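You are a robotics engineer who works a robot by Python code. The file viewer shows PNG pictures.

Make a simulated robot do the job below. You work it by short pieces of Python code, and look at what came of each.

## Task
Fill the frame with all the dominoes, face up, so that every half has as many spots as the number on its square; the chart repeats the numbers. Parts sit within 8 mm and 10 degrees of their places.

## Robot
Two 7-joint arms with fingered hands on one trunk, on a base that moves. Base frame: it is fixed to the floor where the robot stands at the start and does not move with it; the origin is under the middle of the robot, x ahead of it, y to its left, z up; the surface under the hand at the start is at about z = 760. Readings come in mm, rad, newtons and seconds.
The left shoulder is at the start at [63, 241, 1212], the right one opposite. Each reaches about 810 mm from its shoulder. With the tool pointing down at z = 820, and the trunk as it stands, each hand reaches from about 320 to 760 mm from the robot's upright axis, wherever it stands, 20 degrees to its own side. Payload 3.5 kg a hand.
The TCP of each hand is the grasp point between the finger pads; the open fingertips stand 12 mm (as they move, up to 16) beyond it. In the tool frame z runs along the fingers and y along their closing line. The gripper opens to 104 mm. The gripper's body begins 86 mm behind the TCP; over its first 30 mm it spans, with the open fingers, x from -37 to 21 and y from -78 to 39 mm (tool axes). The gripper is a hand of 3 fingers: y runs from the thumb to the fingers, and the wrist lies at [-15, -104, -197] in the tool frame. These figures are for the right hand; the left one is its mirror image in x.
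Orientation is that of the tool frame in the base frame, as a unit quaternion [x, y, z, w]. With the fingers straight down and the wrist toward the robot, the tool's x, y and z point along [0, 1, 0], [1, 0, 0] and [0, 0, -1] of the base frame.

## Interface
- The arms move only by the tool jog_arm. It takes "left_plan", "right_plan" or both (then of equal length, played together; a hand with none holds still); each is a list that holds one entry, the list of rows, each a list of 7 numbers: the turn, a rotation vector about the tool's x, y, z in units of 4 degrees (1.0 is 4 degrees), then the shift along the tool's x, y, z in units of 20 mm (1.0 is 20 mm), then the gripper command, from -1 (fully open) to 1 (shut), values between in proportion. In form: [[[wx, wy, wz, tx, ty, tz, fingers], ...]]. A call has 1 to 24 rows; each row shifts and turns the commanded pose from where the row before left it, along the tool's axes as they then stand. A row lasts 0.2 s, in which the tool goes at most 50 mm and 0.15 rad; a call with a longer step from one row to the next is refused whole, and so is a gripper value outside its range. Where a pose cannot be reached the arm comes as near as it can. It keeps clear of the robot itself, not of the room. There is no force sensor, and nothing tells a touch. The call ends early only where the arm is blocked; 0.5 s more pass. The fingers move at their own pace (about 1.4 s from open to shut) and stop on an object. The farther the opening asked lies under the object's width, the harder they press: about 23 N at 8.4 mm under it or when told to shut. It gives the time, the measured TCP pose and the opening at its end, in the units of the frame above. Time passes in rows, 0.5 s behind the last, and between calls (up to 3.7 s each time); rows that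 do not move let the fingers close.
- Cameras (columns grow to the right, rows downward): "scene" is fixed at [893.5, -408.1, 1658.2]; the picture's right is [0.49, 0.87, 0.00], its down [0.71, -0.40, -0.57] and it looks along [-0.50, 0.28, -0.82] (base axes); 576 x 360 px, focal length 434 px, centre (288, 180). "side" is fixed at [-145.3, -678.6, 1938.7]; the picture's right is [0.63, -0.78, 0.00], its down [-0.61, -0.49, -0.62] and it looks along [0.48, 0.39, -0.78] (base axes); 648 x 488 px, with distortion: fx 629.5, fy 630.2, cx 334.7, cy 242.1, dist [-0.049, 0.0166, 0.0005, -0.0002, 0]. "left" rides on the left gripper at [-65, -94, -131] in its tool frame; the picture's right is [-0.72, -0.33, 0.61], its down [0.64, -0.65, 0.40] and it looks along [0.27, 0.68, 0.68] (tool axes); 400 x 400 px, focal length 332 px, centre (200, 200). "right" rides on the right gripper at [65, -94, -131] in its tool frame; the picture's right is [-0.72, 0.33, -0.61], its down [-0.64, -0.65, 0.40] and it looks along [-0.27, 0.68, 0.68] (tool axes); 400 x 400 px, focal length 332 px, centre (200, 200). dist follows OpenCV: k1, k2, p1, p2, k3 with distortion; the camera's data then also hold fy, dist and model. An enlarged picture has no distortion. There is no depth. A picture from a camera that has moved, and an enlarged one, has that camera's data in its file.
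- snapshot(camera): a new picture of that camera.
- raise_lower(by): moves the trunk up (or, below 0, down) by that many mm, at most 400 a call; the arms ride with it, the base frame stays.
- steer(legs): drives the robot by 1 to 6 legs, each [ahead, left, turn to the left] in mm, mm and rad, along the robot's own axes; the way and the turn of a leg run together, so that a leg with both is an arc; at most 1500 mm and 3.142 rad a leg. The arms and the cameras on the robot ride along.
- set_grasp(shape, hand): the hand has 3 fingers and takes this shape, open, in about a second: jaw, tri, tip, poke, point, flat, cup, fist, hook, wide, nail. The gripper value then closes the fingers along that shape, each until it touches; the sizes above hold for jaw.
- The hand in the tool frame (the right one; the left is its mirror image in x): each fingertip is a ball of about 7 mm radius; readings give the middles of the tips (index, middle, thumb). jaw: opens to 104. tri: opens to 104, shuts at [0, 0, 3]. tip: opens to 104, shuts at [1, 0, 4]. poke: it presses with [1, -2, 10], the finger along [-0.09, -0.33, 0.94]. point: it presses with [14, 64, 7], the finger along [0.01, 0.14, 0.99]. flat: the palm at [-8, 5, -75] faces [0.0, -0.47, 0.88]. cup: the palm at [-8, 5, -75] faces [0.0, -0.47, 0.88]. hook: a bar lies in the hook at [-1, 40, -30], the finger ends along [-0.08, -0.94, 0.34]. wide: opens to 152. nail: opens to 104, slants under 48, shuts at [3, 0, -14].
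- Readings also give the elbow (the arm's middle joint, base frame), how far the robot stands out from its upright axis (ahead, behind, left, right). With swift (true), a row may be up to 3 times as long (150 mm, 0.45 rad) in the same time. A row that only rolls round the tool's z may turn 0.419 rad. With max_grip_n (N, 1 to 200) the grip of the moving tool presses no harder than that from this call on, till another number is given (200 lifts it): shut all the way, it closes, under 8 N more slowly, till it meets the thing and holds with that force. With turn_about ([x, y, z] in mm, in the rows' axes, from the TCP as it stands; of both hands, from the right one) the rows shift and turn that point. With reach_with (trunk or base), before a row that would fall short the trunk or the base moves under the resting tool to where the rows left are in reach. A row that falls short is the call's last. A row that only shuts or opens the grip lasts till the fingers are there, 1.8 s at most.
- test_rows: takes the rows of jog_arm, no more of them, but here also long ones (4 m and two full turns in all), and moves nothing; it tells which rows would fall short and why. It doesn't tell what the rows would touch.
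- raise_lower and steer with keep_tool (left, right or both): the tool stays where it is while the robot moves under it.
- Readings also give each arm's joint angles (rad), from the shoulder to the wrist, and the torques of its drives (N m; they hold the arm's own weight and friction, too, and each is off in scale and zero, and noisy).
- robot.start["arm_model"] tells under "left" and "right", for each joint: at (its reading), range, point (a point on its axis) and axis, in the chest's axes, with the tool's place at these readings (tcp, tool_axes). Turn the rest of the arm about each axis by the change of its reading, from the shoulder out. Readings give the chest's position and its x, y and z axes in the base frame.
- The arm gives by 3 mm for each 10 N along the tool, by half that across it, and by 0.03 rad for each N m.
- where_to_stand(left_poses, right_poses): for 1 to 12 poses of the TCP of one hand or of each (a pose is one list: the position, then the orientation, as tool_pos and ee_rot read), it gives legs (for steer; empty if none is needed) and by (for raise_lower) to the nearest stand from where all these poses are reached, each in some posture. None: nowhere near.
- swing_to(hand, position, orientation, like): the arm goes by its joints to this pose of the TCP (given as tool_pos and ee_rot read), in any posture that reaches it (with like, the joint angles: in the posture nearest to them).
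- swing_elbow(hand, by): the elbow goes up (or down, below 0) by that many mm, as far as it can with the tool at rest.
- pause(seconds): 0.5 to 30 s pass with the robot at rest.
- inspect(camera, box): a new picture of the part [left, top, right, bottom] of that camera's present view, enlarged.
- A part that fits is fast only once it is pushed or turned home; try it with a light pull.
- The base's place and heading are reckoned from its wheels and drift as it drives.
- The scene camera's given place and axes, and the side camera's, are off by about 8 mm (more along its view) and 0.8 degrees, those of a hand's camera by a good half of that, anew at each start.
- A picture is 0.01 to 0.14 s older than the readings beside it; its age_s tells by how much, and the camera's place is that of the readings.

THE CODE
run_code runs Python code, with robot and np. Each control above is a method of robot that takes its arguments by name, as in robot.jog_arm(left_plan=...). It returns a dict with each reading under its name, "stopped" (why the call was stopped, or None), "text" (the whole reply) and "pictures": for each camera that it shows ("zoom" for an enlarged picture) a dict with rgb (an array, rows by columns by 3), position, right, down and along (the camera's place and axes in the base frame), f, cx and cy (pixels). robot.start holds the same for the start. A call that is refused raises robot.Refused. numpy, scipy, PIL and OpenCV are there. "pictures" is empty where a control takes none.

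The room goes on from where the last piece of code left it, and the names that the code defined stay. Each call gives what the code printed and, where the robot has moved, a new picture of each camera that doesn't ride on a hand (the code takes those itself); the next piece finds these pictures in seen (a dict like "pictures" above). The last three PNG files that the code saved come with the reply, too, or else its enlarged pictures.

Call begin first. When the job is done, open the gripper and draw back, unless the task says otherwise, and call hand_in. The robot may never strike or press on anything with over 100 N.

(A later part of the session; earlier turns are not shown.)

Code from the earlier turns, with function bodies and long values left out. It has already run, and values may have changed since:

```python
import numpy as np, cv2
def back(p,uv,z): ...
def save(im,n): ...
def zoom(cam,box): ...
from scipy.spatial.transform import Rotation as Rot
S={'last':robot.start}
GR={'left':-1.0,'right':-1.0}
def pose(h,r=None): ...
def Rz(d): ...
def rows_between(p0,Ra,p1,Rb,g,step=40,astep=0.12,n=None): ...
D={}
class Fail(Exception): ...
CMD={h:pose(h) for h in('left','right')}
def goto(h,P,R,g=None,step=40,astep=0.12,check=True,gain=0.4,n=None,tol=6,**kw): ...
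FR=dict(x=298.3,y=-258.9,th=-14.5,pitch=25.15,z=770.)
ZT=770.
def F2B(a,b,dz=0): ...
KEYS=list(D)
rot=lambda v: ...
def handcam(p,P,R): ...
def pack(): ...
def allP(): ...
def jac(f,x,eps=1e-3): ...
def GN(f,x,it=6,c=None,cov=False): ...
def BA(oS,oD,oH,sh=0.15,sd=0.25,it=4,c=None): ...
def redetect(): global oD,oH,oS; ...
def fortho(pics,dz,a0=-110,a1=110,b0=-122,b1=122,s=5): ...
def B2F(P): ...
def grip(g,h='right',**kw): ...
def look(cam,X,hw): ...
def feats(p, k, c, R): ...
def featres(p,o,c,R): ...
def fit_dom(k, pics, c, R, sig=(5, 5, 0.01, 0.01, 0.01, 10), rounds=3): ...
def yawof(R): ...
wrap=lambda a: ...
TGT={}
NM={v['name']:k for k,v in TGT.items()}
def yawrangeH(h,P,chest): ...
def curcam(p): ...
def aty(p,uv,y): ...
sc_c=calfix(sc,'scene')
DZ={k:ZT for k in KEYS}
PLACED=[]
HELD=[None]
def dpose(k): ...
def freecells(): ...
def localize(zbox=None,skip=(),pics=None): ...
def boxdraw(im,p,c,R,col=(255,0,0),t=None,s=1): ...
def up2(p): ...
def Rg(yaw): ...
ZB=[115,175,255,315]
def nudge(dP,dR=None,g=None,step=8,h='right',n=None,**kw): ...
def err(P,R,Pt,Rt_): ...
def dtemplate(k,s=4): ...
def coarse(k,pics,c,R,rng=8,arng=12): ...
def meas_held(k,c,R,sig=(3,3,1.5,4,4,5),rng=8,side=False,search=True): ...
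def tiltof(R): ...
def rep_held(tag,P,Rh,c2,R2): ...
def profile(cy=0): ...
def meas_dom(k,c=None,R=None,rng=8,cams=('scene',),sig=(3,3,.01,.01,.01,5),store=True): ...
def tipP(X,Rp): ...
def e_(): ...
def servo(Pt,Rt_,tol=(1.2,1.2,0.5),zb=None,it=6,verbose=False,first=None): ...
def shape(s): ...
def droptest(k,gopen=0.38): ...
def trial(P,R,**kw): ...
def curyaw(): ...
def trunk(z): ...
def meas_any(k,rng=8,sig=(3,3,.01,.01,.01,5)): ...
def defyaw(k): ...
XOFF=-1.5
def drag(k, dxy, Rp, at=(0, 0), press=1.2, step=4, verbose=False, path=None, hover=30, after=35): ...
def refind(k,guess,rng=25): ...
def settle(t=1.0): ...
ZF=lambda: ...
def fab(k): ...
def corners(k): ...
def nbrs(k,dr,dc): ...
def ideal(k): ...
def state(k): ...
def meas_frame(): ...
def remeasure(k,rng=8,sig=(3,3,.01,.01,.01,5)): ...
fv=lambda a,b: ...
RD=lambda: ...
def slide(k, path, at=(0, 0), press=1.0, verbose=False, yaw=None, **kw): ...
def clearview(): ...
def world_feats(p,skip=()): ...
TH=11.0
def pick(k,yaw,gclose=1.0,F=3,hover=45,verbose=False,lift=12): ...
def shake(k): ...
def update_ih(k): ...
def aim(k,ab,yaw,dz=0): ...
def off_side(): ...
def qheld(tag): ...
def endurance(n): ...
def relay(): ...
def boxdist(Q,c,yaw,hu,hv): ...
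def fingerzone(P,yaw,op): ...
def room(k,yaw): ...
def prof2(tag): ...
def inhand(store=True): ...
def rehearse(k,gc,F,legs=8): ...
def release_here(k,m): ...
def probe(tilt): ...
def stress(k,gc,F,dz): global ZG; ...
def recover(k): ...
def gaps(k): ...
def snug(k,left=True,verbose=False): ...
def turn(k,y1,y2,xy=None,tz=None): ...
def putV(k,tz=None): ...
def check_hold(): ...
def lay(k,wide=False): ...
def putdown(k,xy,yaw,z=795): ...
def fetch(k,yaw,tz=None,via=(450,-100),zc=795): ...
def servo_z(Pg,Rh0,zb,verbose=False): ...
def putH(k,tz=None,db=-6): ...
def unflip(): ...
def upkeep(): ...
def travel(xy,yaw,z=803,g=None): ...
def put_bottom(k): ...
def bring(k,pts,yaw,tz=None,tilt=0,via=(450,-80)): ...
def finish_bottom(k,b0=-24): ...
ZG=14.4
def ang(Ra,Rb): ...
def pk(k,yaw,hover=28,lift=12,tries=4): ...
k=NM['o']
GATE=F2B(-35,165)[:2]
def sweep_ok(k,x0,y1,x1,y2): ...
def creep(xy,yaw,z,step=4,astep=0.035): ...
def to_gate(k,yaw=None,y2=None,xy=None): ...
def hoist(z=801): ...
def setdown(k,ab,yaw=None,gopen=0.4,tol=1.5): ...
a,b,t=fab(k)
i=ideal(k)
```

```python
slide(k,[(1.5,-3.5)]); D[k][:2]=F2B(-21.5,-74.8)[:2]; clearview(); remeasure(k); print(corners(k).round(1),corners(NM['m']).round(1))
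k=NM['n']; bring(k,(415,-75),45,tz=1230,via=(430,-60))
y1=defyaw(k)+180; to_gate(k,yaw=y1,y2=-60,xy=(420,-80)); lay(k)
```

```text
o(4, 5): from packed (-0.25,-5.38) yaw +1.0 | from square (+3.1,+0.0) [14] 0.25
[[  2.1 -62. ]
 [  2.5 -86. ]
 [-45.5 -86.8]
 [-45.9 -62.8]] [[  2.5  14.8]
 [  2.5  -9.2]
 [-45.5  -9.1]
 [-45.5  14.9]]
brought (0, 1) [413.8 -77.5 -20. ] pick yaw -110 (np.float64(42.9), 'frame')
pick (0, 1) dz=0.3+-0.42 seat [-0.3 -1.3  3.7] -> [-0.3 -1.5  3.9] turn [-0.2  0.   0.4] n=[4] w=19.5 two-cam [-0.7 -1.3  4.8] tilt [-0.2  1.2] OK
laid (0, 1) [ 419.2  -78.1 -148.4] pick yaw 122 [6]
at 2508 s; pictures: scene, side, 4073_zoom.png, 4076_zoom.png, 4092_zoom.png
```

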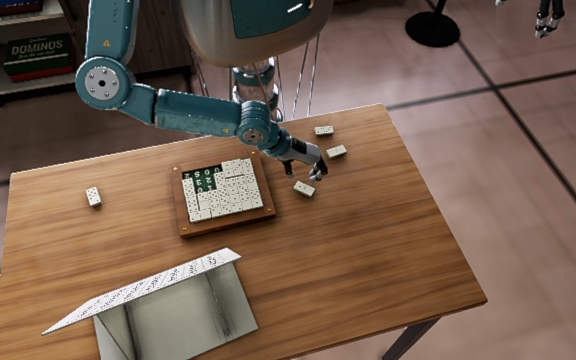

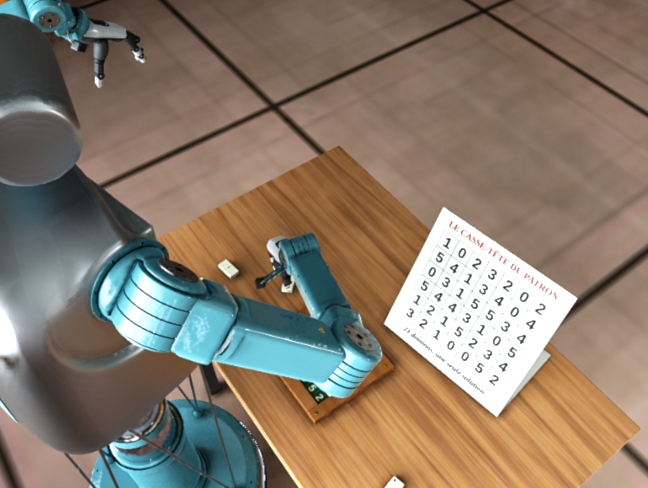

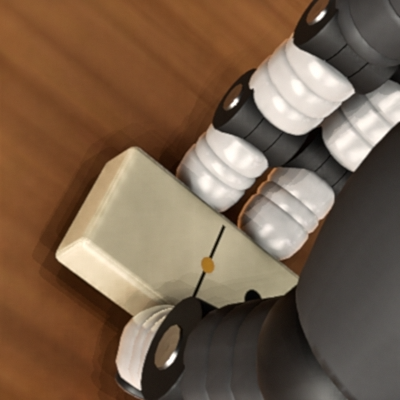

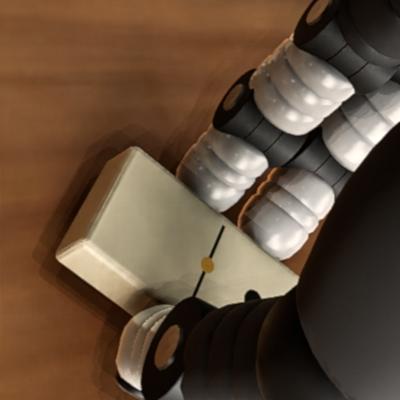

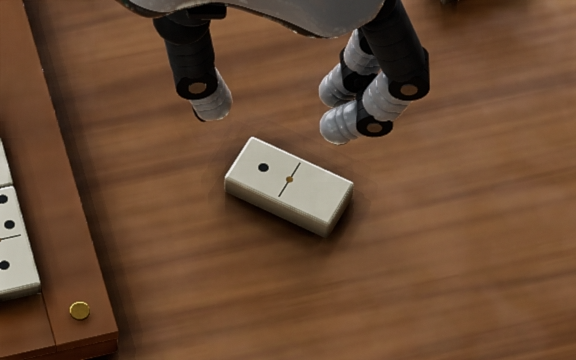

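```python
def update_ih(k):
    t,Rl=S['ih']; P,Rh=pose('right')
    m=meas_held(k,P+Rh@t,Rh@Rl,sig=(3,3,3,4,4,5),rng=5); inf=S['inf']
    if min(inf['n'])>=4 and inf['rms']<2: t2,R2=m[1].T@(m[2]-m[0]),m[1].T@m[3]; how='two'
    else:
        ok,t2,R2=inhand(store=False); how='one'
        if not ok: raise Fail('hold check')
    print('   seat',how,t2.round(2),'moved',(t2-t).round(1),'tilt',tiltof(m[1]@R2),inf['n'],inf['rms'])
    S['ih']=(t2,R2); return m[0],m[1],m[0]+m[1]@t2,m[1]@R2
to_gate(k,y2=65,xy=(365,-92)); settle(.7); update_ih(k)
setdown(k,(-9.45-off_side(),-36.0),tol=0.7); remeasure(k)
```

```text
pick (0, 1) dz=-0.2+-0.27 seat [-2.9  0.7  3.2] -> [-3.1 -0.1  4.4] turn [0.2 3.7 1.2] n=[4] w=18.6 RETRY
pick (0, 1) dz=-0.2+-0.27 seat [-1.5 -1.4  3.2] -> [-1.1 -1.4  3.6] turn [-0.6  1.   1.6] n=[5] w=19.9 OK
   seat two [-1.37 -1.69  3.99] moved [-0.2 -0.   0.4] tilt [-0.5  0.2] [5, 6] 1.3
   seat one [-1.31 -1.48  3.98] moved [ 0. -0. -0.] tilt [-1.   0.4] [5, 0] 0.03
set dz=-0.2 [41] 0.48 n(0, 1): from packed (-29.22,-1.43) yaw +0.1 | from square (-26.3,+2.8)
   n(0, 1): from packed (-29.45,-1.33) yaw -0.1 | from square (-26.5,+2.9) [6] 0.06
at 2591 s; pictures: scene, side, 4202_zoom.png, 4203_zoom.png, 4220_zoom.png
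```

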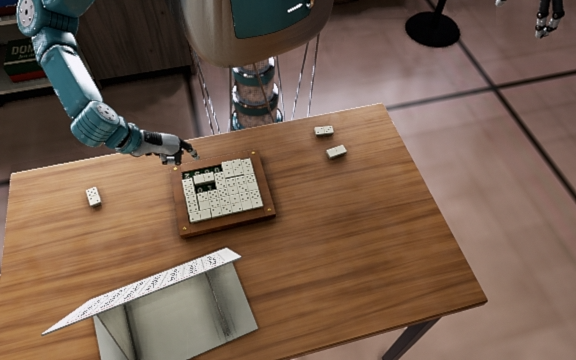

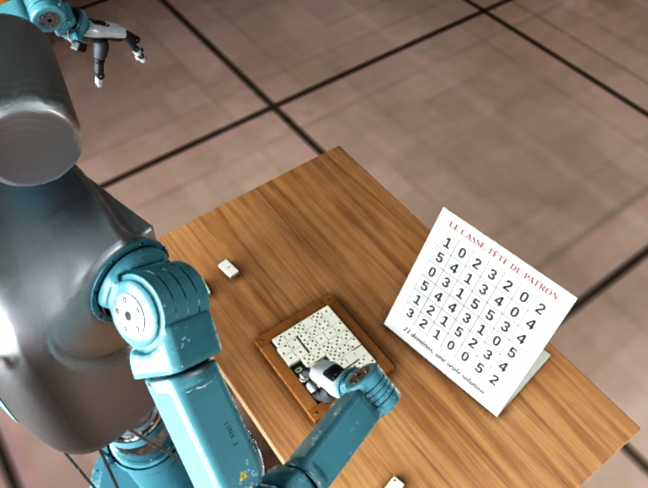

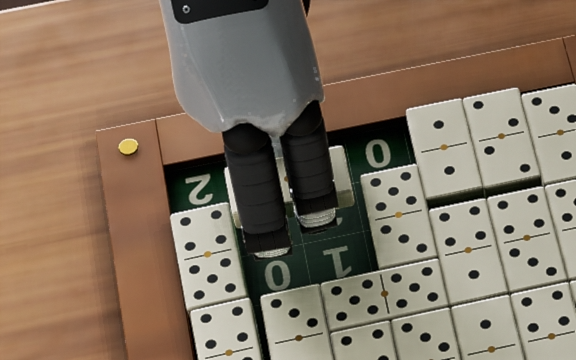

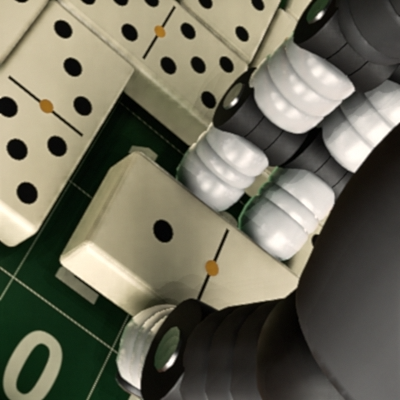

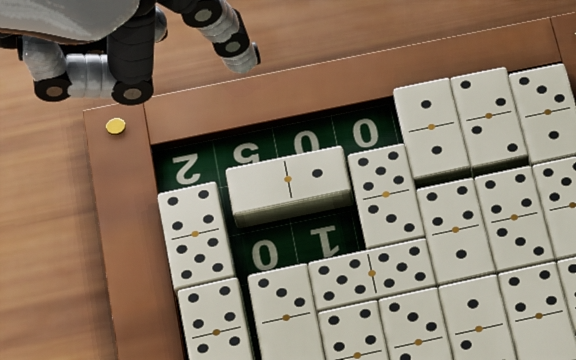

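```python
a,b,t=fab(k); i=ideal(k); slide(k,[(i[0]-a-3,0),(7.5,0)]); D[k][:2]=F2B(i[0],b-1)[:2]; clearview(); remeasure(k); print(gaps(k))
def ground(X):
    q=B2F(X); h=5.0 if (abs(q[0])>74.3 or abs(q[1])>86.7) else 0.0
    for j in PLACED:
        if boxdist(np.array([X[:2]]),D[j],D[j][2],24,12)[0]<0.8: h=11.0
    return h
def lean_pose(k,ab,lean,clear=0.7):
    # lean>0: far side (fingers) lower; lean<0: near side (thumb) lower. ab = centre of the underside
    t,Rl=S['ih']; Rd=Rz(TGT[k]['yaw']+FR['th'])
    if k[0]==k[1] and abs(wrap(yawof(Rd)-yawof(Rg(FR['th'])@Rl)))>90: Rd=Rz(180)@Rd
    Rd=rot(np.radians(lean)*Rz(FR['th'])[:,1])@Rd; Rh=Rd@Rl.T
    if abs(wrap(np.degrees(np.arctan2(Rh[1,1],Rh[0,1]))-FR['th']))>12: raise Fail('orientation')
    P=F2B(*ab)+Rd@[0,0,TH]-Rh@t
    pts=[(6,t[1]+y,13.9) for y in(16,20)]+[(-11,t[1]+y,13.9) for y in(15.5,19.5)]+[(0,t[1]-y,13.9) for y in(22.5,26.5)]+[(0,t[1]-18.5,11.8)]
    need=[FR['z']+ground(P+Rh@q)+clear-(P+Rh@q)[2] for q in np.array(pts)]+[12*abs(np.sin(np.radians(lean)))+0.4]
    return P+[0,0,max(need)],Rh,np.round(need,1)
def held_state(k,P,Rh):
    t,Rl=S['ih']; c=P+Rh@t; R=Rh@Rl
    return np.array([B2F(c+R@[u,v,-TH]) for u,v in((24,12),(24,-12),(-24,-12),(-24,12))])
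def approach_lean(k,ab,lean):
    Pt,Rh0,need=lean_pose(k,ab,lean); print('need',need,'tcp',Pt.round(1))
    hoist(); creep(Pt[:2],FR['th'],802)
    goto('right',[Pt[0],Pt[1],max(802,Pt[2]+5)],Rh0,step=2,astep=0.03); settle(.7); update_ih(k)
    Pt,Rh0,need=lean_pose(k,ab,lean); Pu=np.array([Pt[0],Pt[1],max(799,Pt[2]+3.5)])
    P,Rh=servo(Pu,Rh0,tol=(.7,.7,1.2),it=8)
    nudge((Pu-P)*0.5+[0,0,Pt[2]+0.8-Pu[2]],step=1.2); settle(.7)
    for n in range(10):
        P,Rh=localize(); ok,_,_=inhand()
        if not ok: raise Fail('hold')
        Pt,Rh0,need=lean_pose(k,ab,lean); e=Rz(FR['th']).T@(P-Pt); ea=ang(Rh,Rh0)
        cb=held_state(k,P,Rh).mean(0)
        print('   err',e.round(2),ea.round(1),'underside centre',cb.round(2),S['loc']['n'],S['loc']['sg'])
        if np.abs(cb[:2]-ab).max()<0.55 and -0.5<e[2]<0.8 and abs(ea[2])<0.8: break
        d=-0.6*np.r_[cb[:2]-ab,e[2]]; d[np.abs(d)<0.2]=0
        nudge(Rz(FR['th'])@d,Rz(-0.8*ea[2]) if abs(ea[2])>0.5 else None,step=2); settle(.7)
    print(held_state(k,P,Rh).round(1)); S['rel']=(P,Rh)
    save(np.hstack([up2(S['z']),cv2.resize(look('side',F2B(*ab,10),40)['rgb'],(1062,800))]),'c.png')
def let_go(k,g=0.45):
    P,Rh=S['rel']; t,Rl=S['ih']; cb=held_state(k,P,Rh).mean(0)
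    grip(g); HELD[0]=None; settle(.7); nudge([0,0,12],step=3); nudge([0,0,22],step=12)
    DZ[k]=ZF(); D[k]=np.array([*F2B(*cb[:2])[:2],yawof(Rh@Rl)]); PLACED.append(k)
    goto('right',CMD['right'][0],Rg(FR['th'])); shape('point'); travel(F2B(-70,-125)[:2],FR['th']+90,z=820)
    save(up2(look('scene',F2B(-50,-35,10),60)),'a.png')
k=NM['s']; meas_dom(k); to_gate(k,y2=110,xy=(298,-40)); creep((360,-90),65,778.5,step=5); settle(.7); update_ih(k)
approach_lean(k,np.array([-59.5,-36.0]),7)
```

```text
n(0, 1): from packed (-0.15,-0.85) yaw +0.1 | from square (+2.8,+3.3) [6] 0.12
(np.float64(0.11508477328763789), np.float64(0.7510465913126527), np.float64(0.1093000980506531))
pick (2, 3) dz=0.4+-0.2 seat [-1.1 -1.7  3.8] -> [-1.1 -2.   4.3] turn [-2.  -0.5  0. ] n=[6] w=20.1 OK
   seat one [-0.71 -2.76  4.5 ] moved [-0.  0.  0.] tilt [-2.2 -0.2] [6, 10] 2.84
need [ 1.3  1.8  0.7  1.2  1.3  0.8 -0.3  1.9] tcp [ 263.7 -277.7  787.4]
   seat one [-0.72 -2.67  4.69] moved [-0.  0.  0.] tilt [-0.  -6.8] [6, 0] 0.11
   err [-0.2   0.35  0.85] [-0.1 -0.1 -0.3] underside centre [-59.68 -35.65   2.71] [36] [0.04 0.02 0.07]
   err [-0.18  0.35  0.78] [-0.  -0.1 -0.2] underside centre [-59.66 -35.63   2.63] [37] [0.04 0.02 0.07]
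[[-47.8 -59.7   1.2]
 [-71.7 -59.6   4.1]
 [-71.5 -11.6   4.1]
 [-47.7 -11.7   1.2]]
at 2657 s; pictures: scene, side, c.png
```

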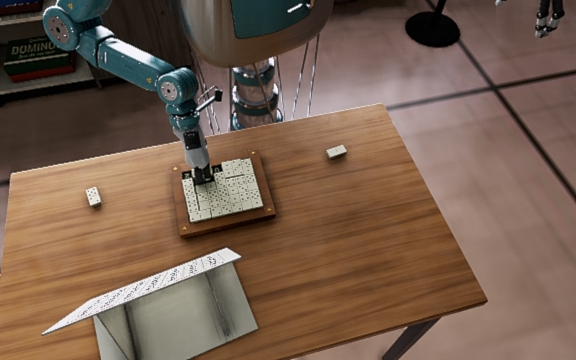

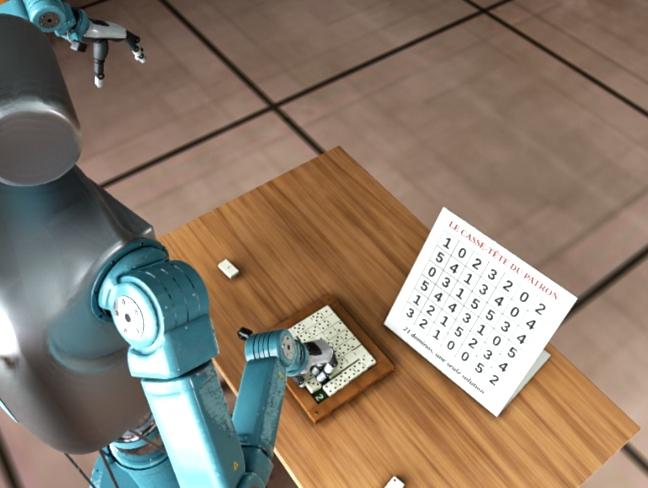

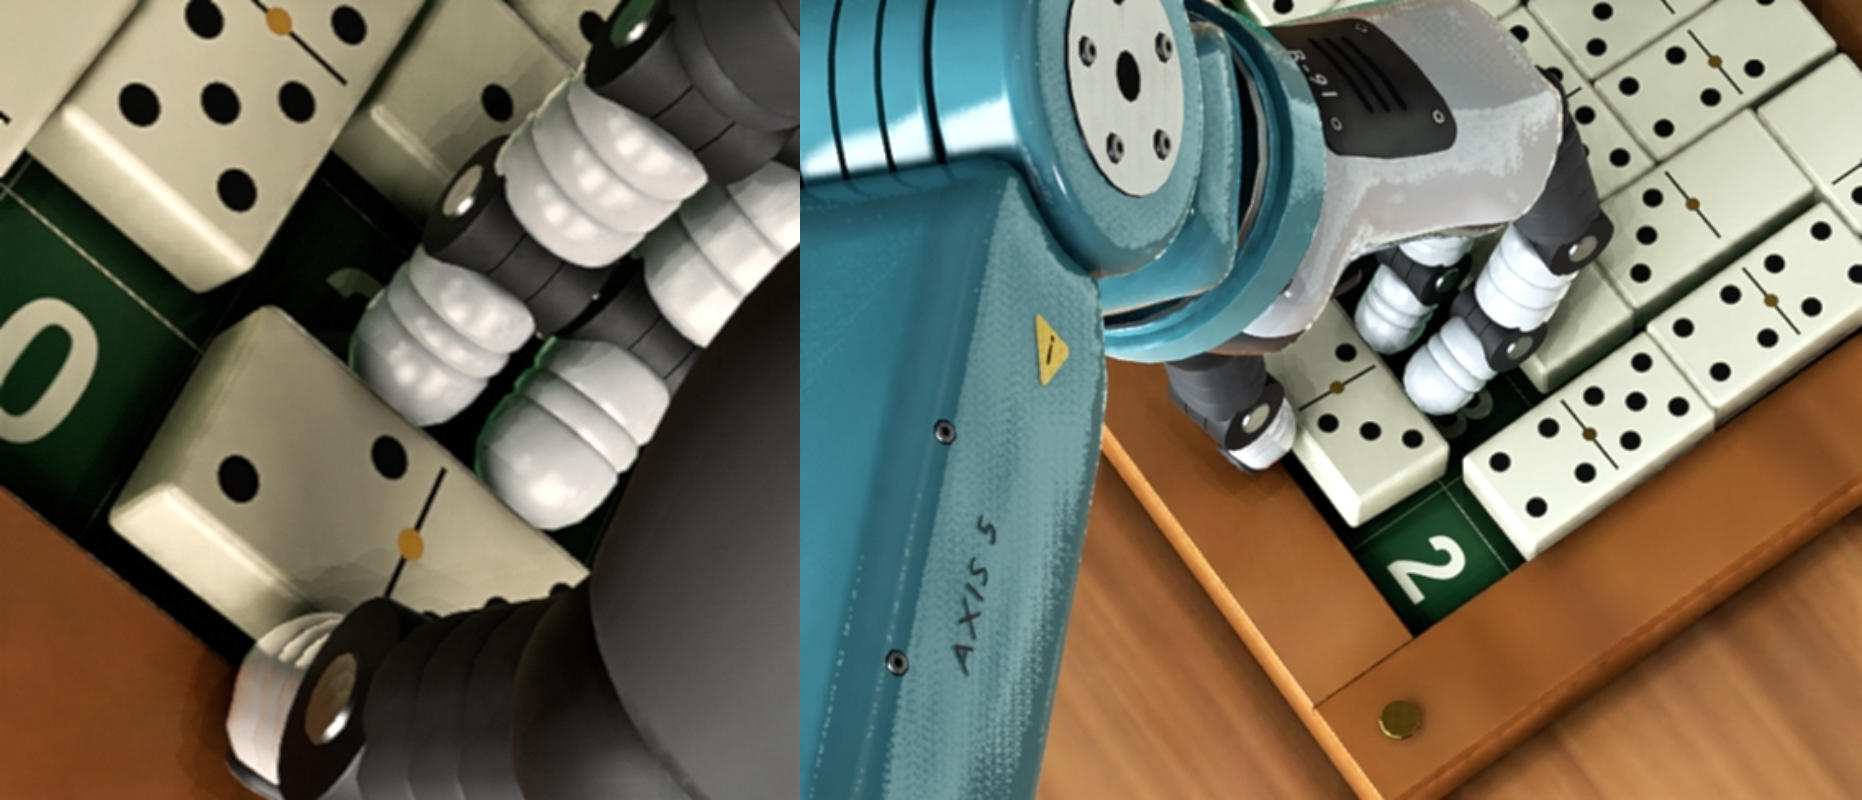

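```python
k=NM['s']
print(k, HELD)
let_go(k)
remeasure(k)
print(fab(k), ideal(k))
```

```text
(2, 3) [(2, 3)]
   s(2, 3): from packed (-25.13,-3.56) yaw -1.8 | from square (-21.3,+0.6) [10] 0.17
(np.float64(-58.583249582219125), np.float64(-36.60999566001794), np.float64(-1.7734436818286952)) [-33.45 -33.05]
at 2670 s; pictures: scene, side, a.png
```

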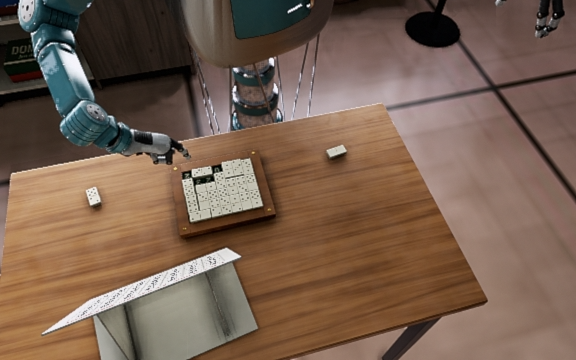

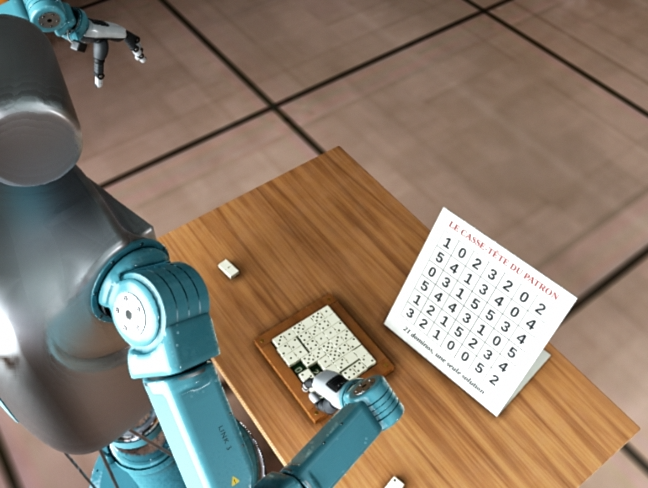

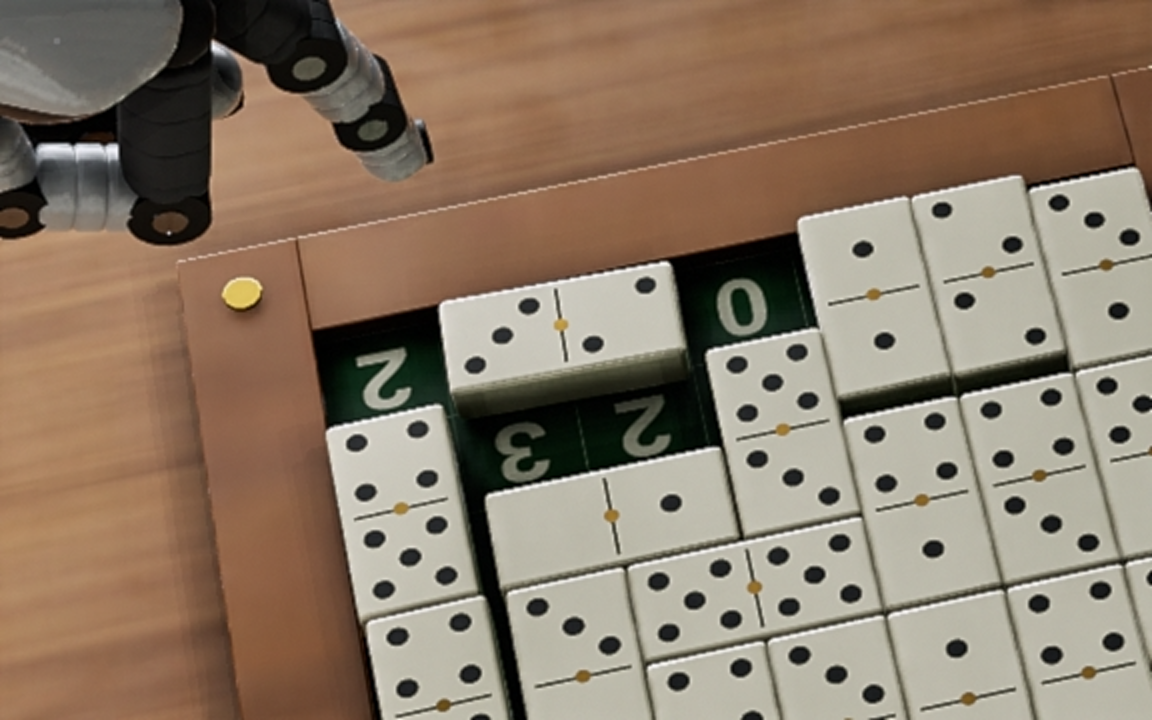

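```python
a,b,t=fab(k); i=ideal(k)
slide(k,[(0,3.2),(i[0]-a-3,0),(7.5,0)])
D[k][:2]=F2B(i[0],-36)[:2]; clearview(); remeasure(k); print(gaps(k), corners(k).round(1))
save(up2(look('scene',F2B(-50,-35,10),60)),'a.png')
```

```text
s(2, 3): from packed (-0.11,-0.22) yaw -0.0 | from square (+3.7,+4.0) [10] 0.1
(np.float64(-0.045829885928014846), np.float64(0.11197927961437237), np.float64(-0.013098808880329216)) [[-21.6  -9.3]
 [-21.6 -57.3]
 [-45.6 -57.3]
 [-45.6  -9.3]]
at 2682 s; pictures: scene, side, a.png
```

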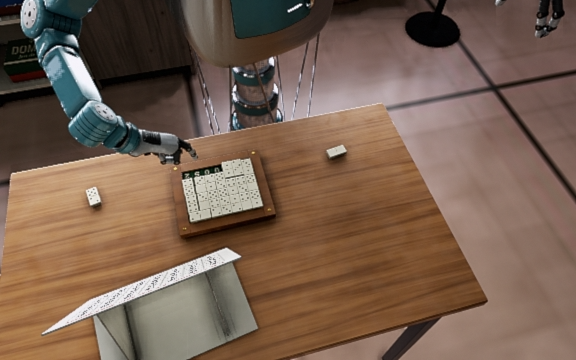

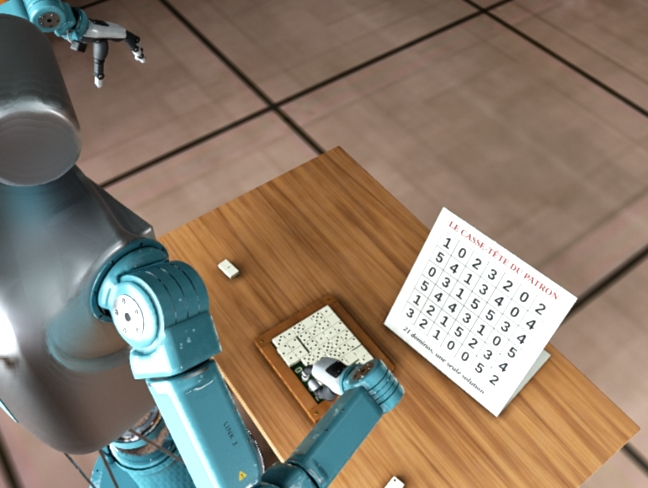

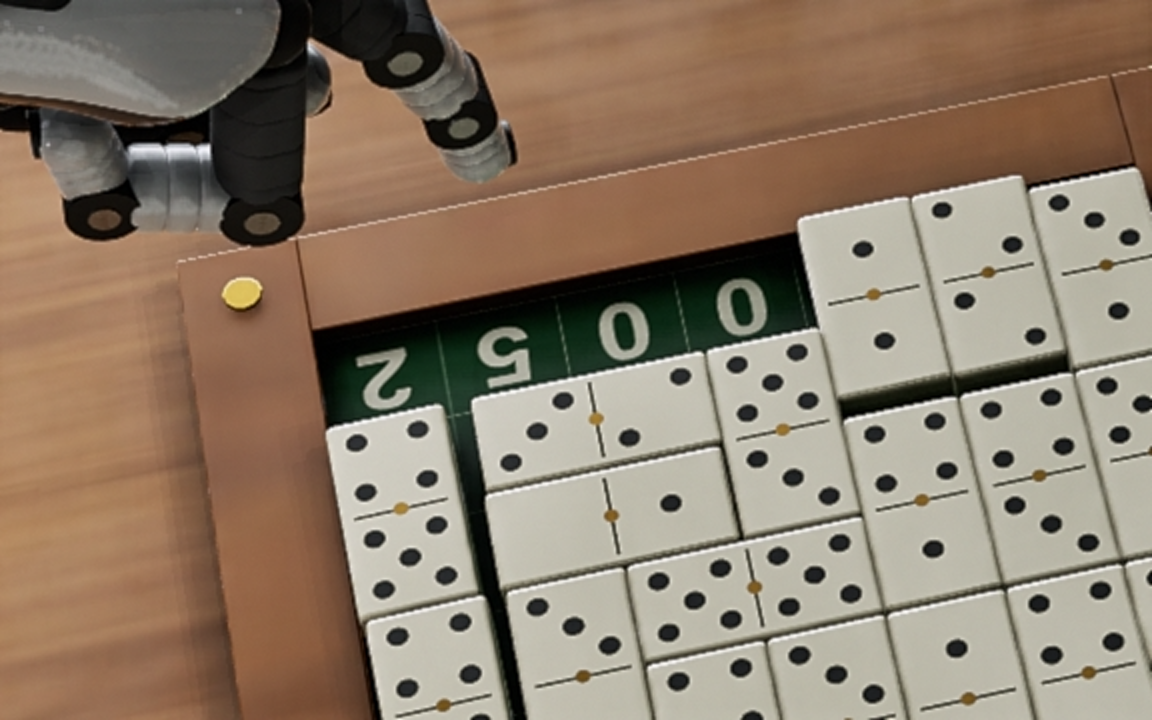

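```python
k=NM['t']; c,R=meas_dom(k,cams=('scene','side'),store=False); print(c,yawof(R),{a:b for a,b in S['inf'].items() if a!='O'})
save(up2(S['hp'][0]),'a.png')
```

```text
[360.17366857  55.28435391 769.56711012] -96.83520129313548 {'n': [5, 5], 'rms': 0.4, 'sg': array([0.18, 0.04, 0.01, 0.01, 0.01, 0.26]), 'x': array([-0.01,  0.04,  0.  ,  0.  , -0.  ,  0.02]), 'score': 1.52}
at 2682 s; pictures: a.png
```

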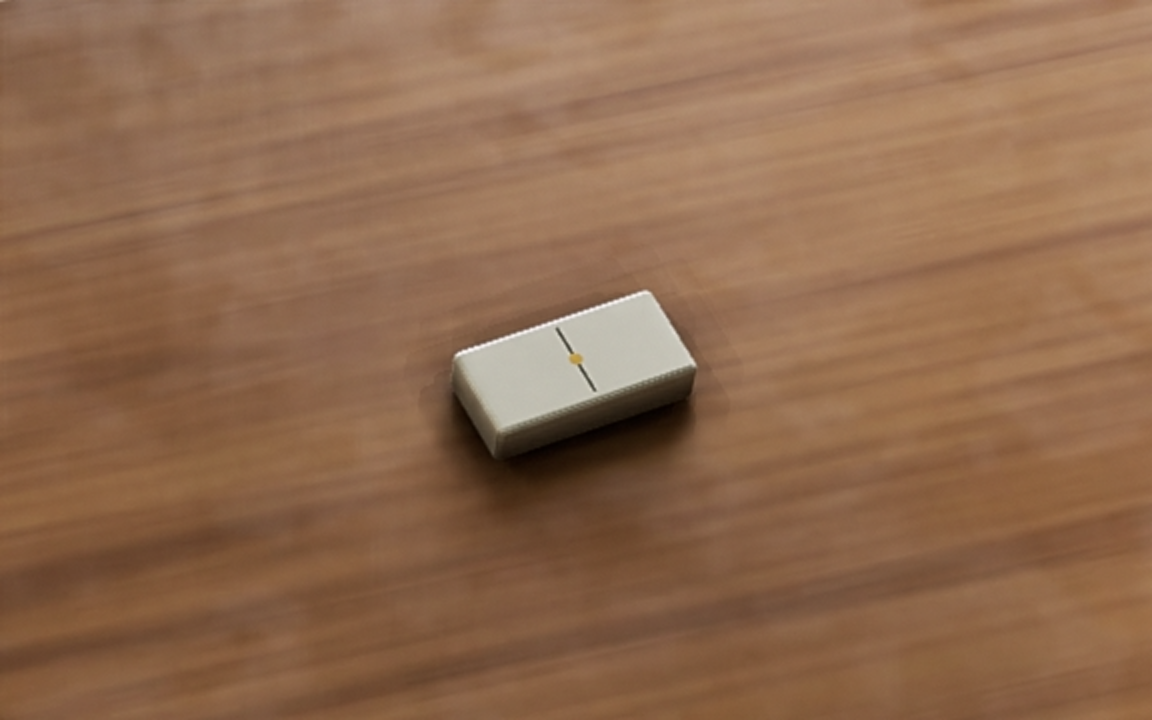

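```python
k=NM['t']; print(FR, defyaw(k), room(k,defyaw(k)), S['last']['right_joint angles'], S['last']['chest position'])
shape('jaw'); travel((400,-80),30,z=812,g=0.25); travel(D[k][:2],defyaw(k),g=0.25)
P,Rh=localize(ZB); print(S['loc'], S['last']['right_joint angles'])
save(np.hstack([up2(S['pics'][0]),up2(S['pics'][1])]),'a.png')
```

```text
{'x': np.float64(325.68488607604036), 'y': np.float64(-257.68926244598856), 'th': np.float64(-14.744588814263963), 'pitch': np.float64(24.82363918605495), 'z': np.float64(770.5678267802871)} -6.853185040275605 (np.float64(185.2), 'frame') [-0.461, 0.717, 0.244, 1.909, 1.386, -1.3, -1.4] [26.2, 0.9, 1286.5]
{'n': [0, 1], 'med': 0.03, 'sg': array([0.31, 0.27, 0.58]), 'd': array([ 0.4,  0.3,  0.1,  0. , -0.1,  0. ])} [0.499, 0.009, -1.333, 1.532, -0.22, -1.546, 1.449]
at 2689 s; pictures: scene, side, a.png
```

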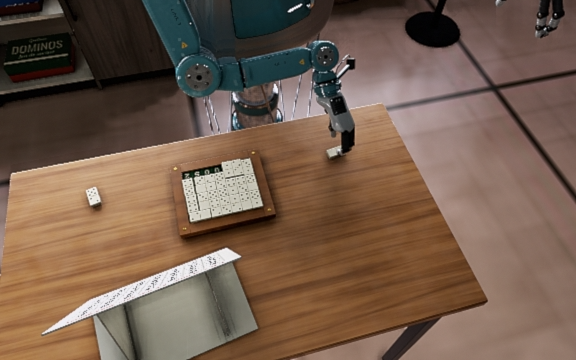

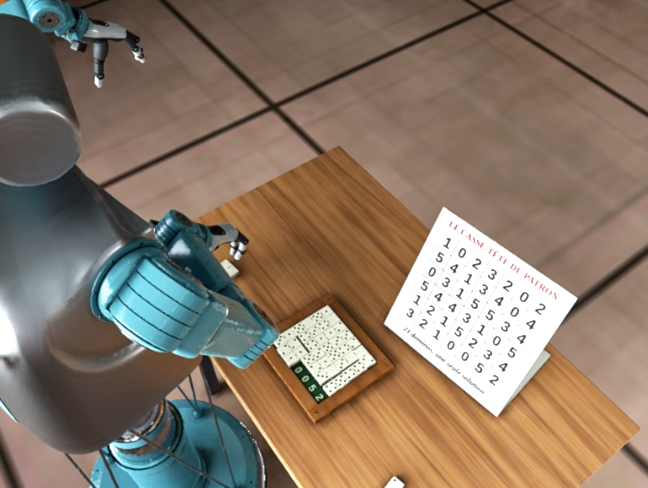

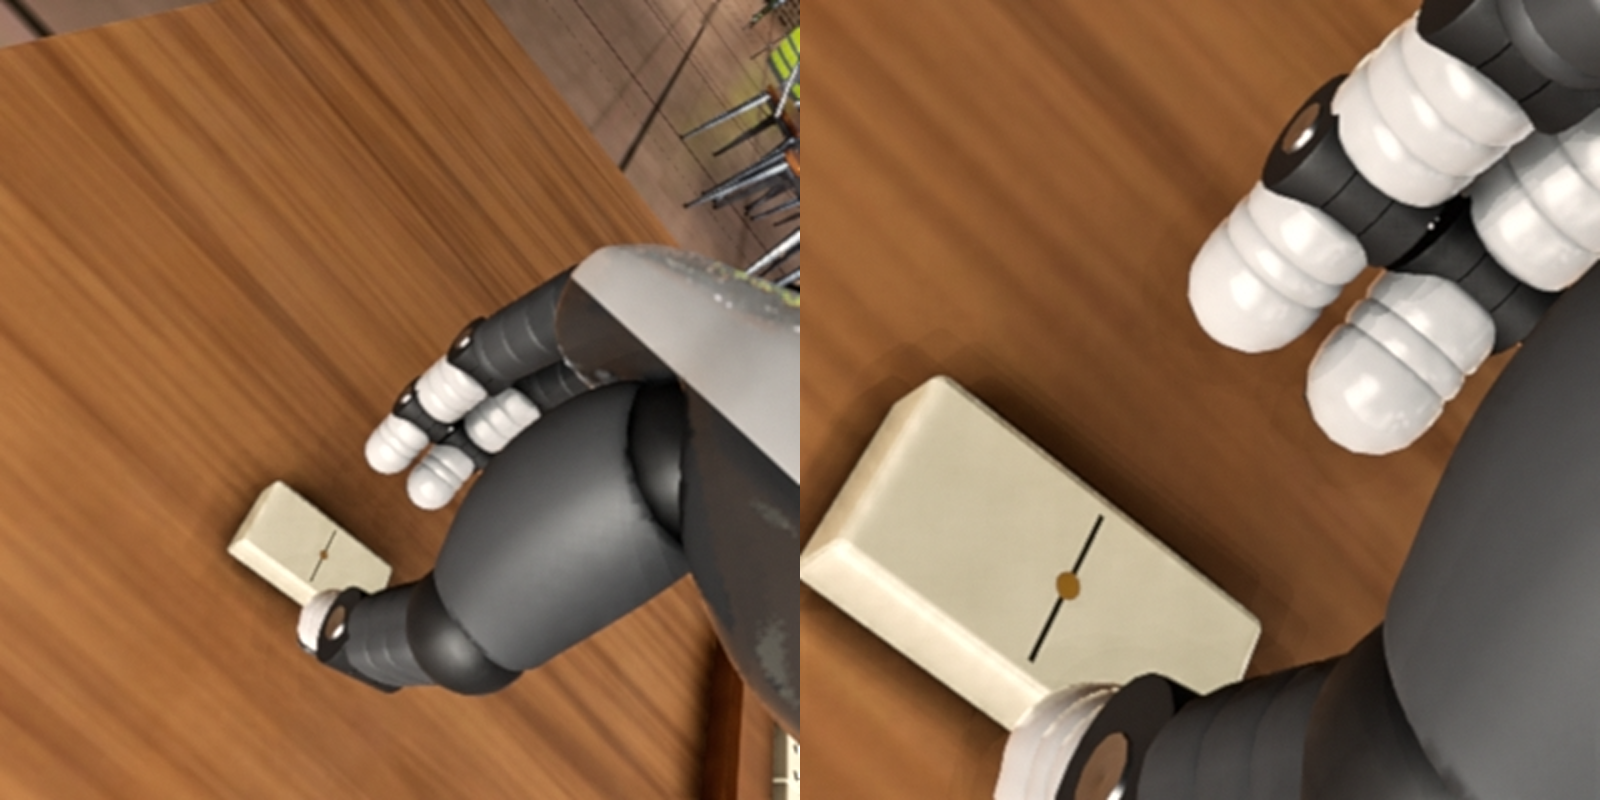

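```python
pk(k,defyaw(k),lift=5)
P,Rh=pose('right'); t,Rl=S['ih']; ok,t,Rl=inhand()
print(t,tiltof(Rh@Rl))
save(np.hstack([up2(S['z']),cv2.resize(look('scene',P,40)['rgb'],(1280,800))]),'a.png')
```

```text
pick (0, 0) dz=0.5+-0.53 seat [-2.1  5.7  3.9] -> [-2.   5.7  4. ] turn [-0.1  0.   0.2] n=[1] w=20.1 RETRY
pick (0, 0) dz=0.0+-0.53 seat [-1.5 -0.4  3.4] -> [-2.  -0.6  3.4] turn [-0.  0.  0.] n=[5] w=24.0 two-cam [-1.6 -0.7  2.7] tilt [-0.  -1.2] OK
[-1.66929492 -1.15085557  2.69209137] [-0.1 -1. ]
at 2736 s; pictures: scene, side
```

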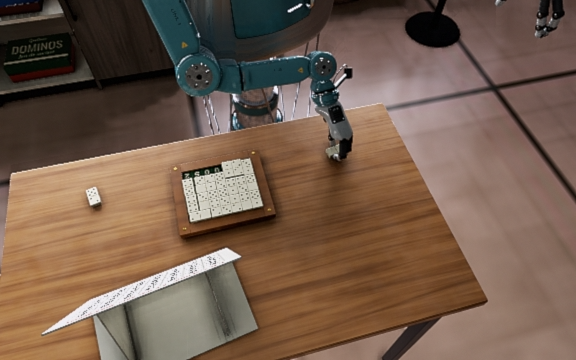

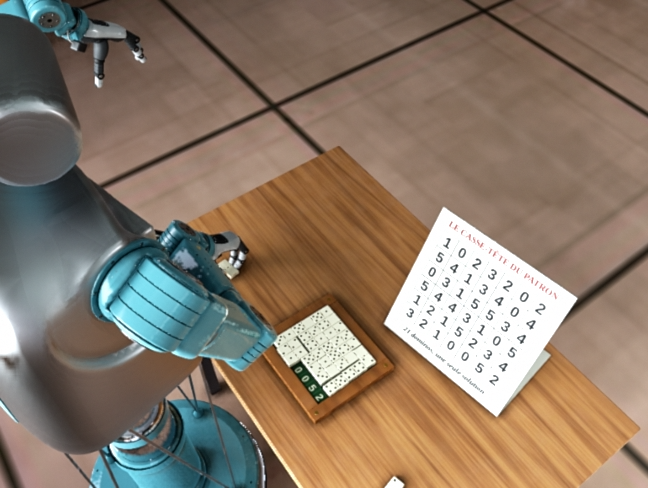

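```python
def showhold():
    P,Rh=pose('right'); t,Rl=S['ih']; ok,_,_=inhand(store=False)
    a=boxdraw(up2(S['z']),S['z'],t,Rl,s=2)
    P,Rh=localize(ZB); p=look('scene',P+Rh@t,35); q=look('side',P+Rh@t,35)
    b=boxdraw(up2(p),p,P+Rh@t,Rh@Rl,s=2)[:, 250:900]; c=boxdraw(up2(q),q,P+Rh@t,Rh@Rl,s=2)[88:888,350:950]
    b=np.vstack([b,np.zeros((80,650,3),np.uint8)])
    save(cv2.resize(np.hstack([a,b,c]),None,fx=.8,fy=.8,interpolation=cv2.INTER_AREA),'b.png')
showhold()
```

```text
at 2736 s; pictures: b.png
```

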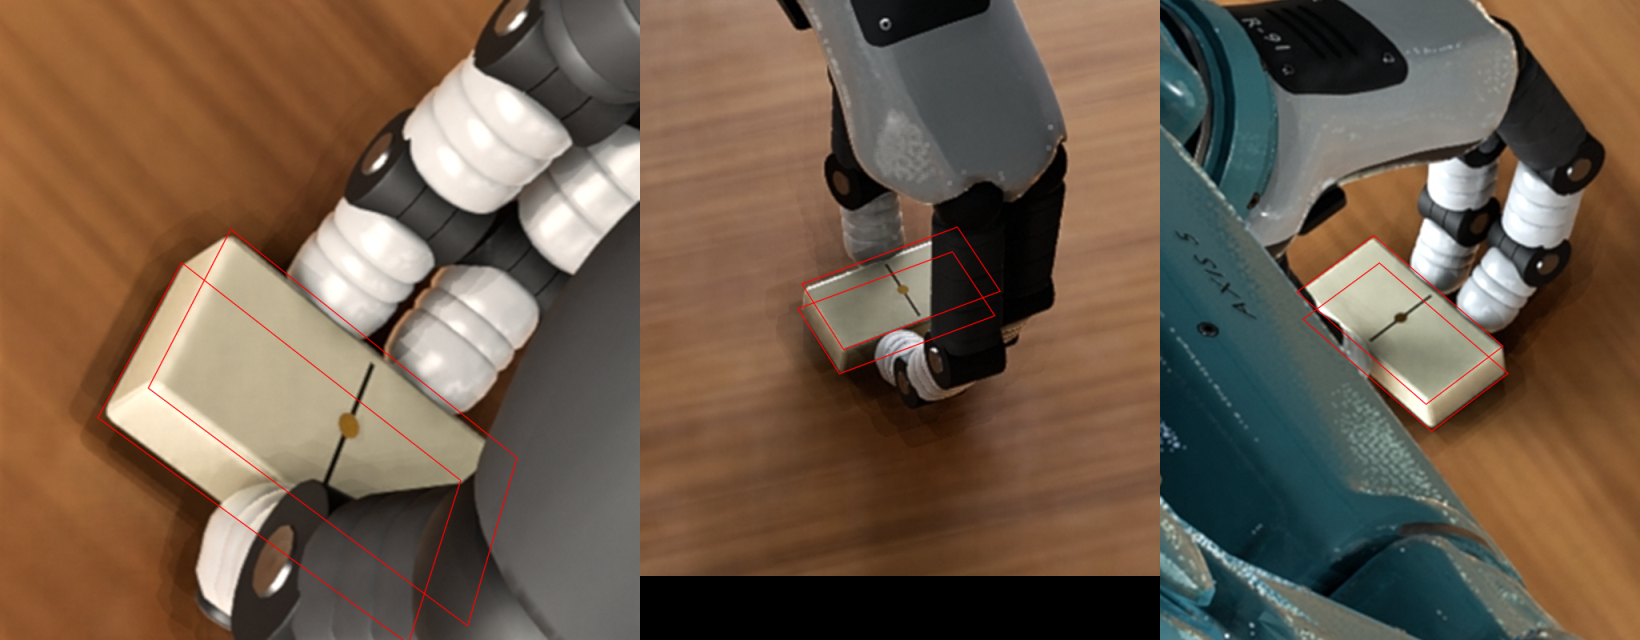

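```python
creep(np.array([385.,-20]),0,778.5,step=5); creep(np.array([372.,-105]),-10,778.5,step=5); settle(.5)
update_ih(k); print(S['loc'],S['last']['right_joint angles']); showhold()
```

```text
seat one [-1.65 -1.15  2.69] moved [ 0. -0.  0.] tilt [-0.3 -1.2] [5, 0] 0.06
{'n': [13, 0], 'med': 0.53, 'sg': array([0.1 , 0.24, 0.25]), 'd': array([ 0. ,  0.9, -0.7,  0.7,  1. ,  1.2])} [0.443, 0.478, -1.255, 1.813, -0.145, -1.377, 1.464]
at 2744 s; pictures: scene, side, b.png
```

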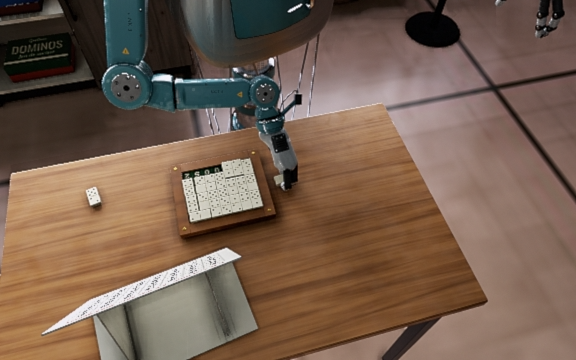

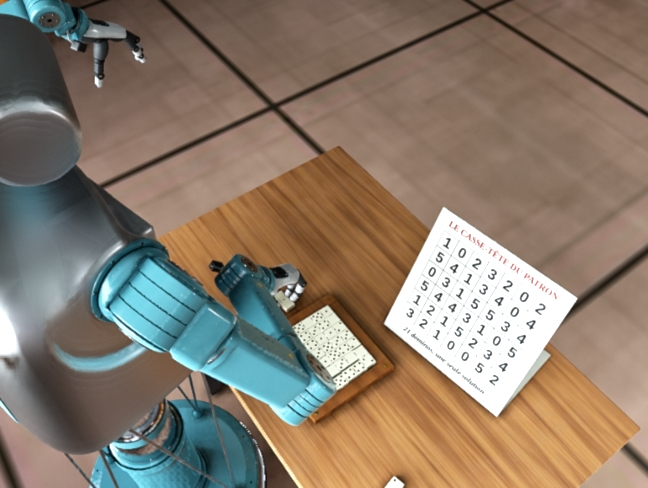

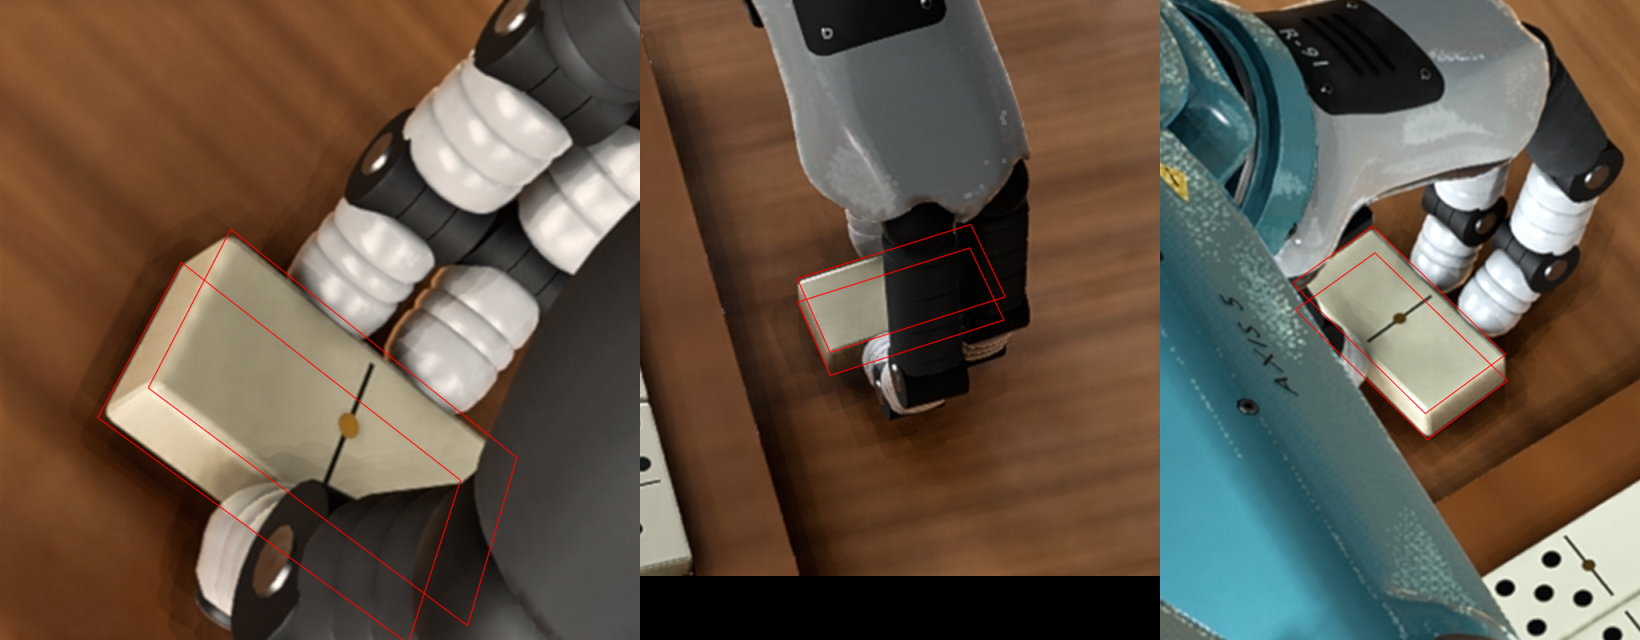

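```python
t,Rl=S['ih']; P,Rh=pose('right'); m=meas_held(k,P+Rh@t,Rh@Rl,sig=(2,2,2,1,1,2),side=True,search=False)
print(S['inf']['n'],S['inf']['rms'],S['inf']['sg'],(m[1].T@(m[2]-m[0])).round(2),t.round(2),tiltof(m[3]),yawof(m[3]),yawof(m[1]@Rl))
S['ih']=(m[1].T@(m[2]-m[0]),m[1].T@m[3])
for lean in (0,-4,-8,-12):
    Pt,Rh0,need=lean_pose(k,np.array([-59.8,-22]),lean)
    p0,Ra=CMD['right']; mid=np.array([p0[0],p0[1],802]); mid2=np.array([Pt[0],Pt[1],802])
    rows=rows_between(p0,Ra,mid,Ra,GR['right'],40,.12,None)+rows_between(mid,Ra,mid2,Rg(FR['th']),GR['right'],20,.12,None)+rows_between(mid2,Rg(FR['th']),Pt,Rh0,GR['right'],10,.05,None)
    print(lean,Pt.round(1),need,held_state(k,Pt,Rh0)[:,2].round(1),robot.test_rows(right_plan=[rows])['text'][:200])
```

```text
[5, 0, 5] 0.12 [0.18 0.04 0.05 0.99 0.46 0.26] [-1.77 -0.94  2.93] [-1.65 -1.15  2.69] [-0.3 -1.2] -98.50615952597865 -98.4549684468498
0 [ 263.6 -262.3  795.9] [11.4 11.3 11.3 11.2  6.1  6.2  3.9  0.4] [11.4 11.4 11.4 11.4] every row is in reach
right fingertips at the last pose, as now bent (base frame): [[283.0, -261.0, 792.0], [279.0, -278.0, 793.0], [246.0, -257.0, 793.0]]
-4 [ 262.6 -262.   794.8] [10.2  9.9 10.2  9.9  7.7  8.   5.2  1.2] [11.1  9.4  9.4 11.1] every row is in reach
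right fingertips at the last pose, as now bent (base frame): [[282.0, -261.0, 792.0], [278.0, -277.0, 793.0], [245.0, -257.0, 791.0]]
-8 [ 261.7 -261.8  794.4] [9.1 8.4 9.2 8.5 9.2 9.9 6.5 2.1] [11.5  8.2  8.2 11.5] every row is in reach
right fingertips at the last pose, as now bent (base frame): [[281.0, -261.0, 793.0], [277.0, -277.0, 794.0], [245.0, -257.0, 789.0]]
-12 [ 260.8 -261.5  796.1] [ 8.   7.   8.1  7.2 10.7 11.7  7.8  2.9] [14.2  9.2  9.2 14.2] every row is in reach
right fingertips at the last pose, as now bent (base frame): [[280.0, -260.0, 796.0], [276.0, -277.0, 797.0], [244.0, -257.0, 789.0]]
at 2744 s; pictures: scene, side, 4505_zoom.png, 4506_zoom.png, 4507_zoom.png
```

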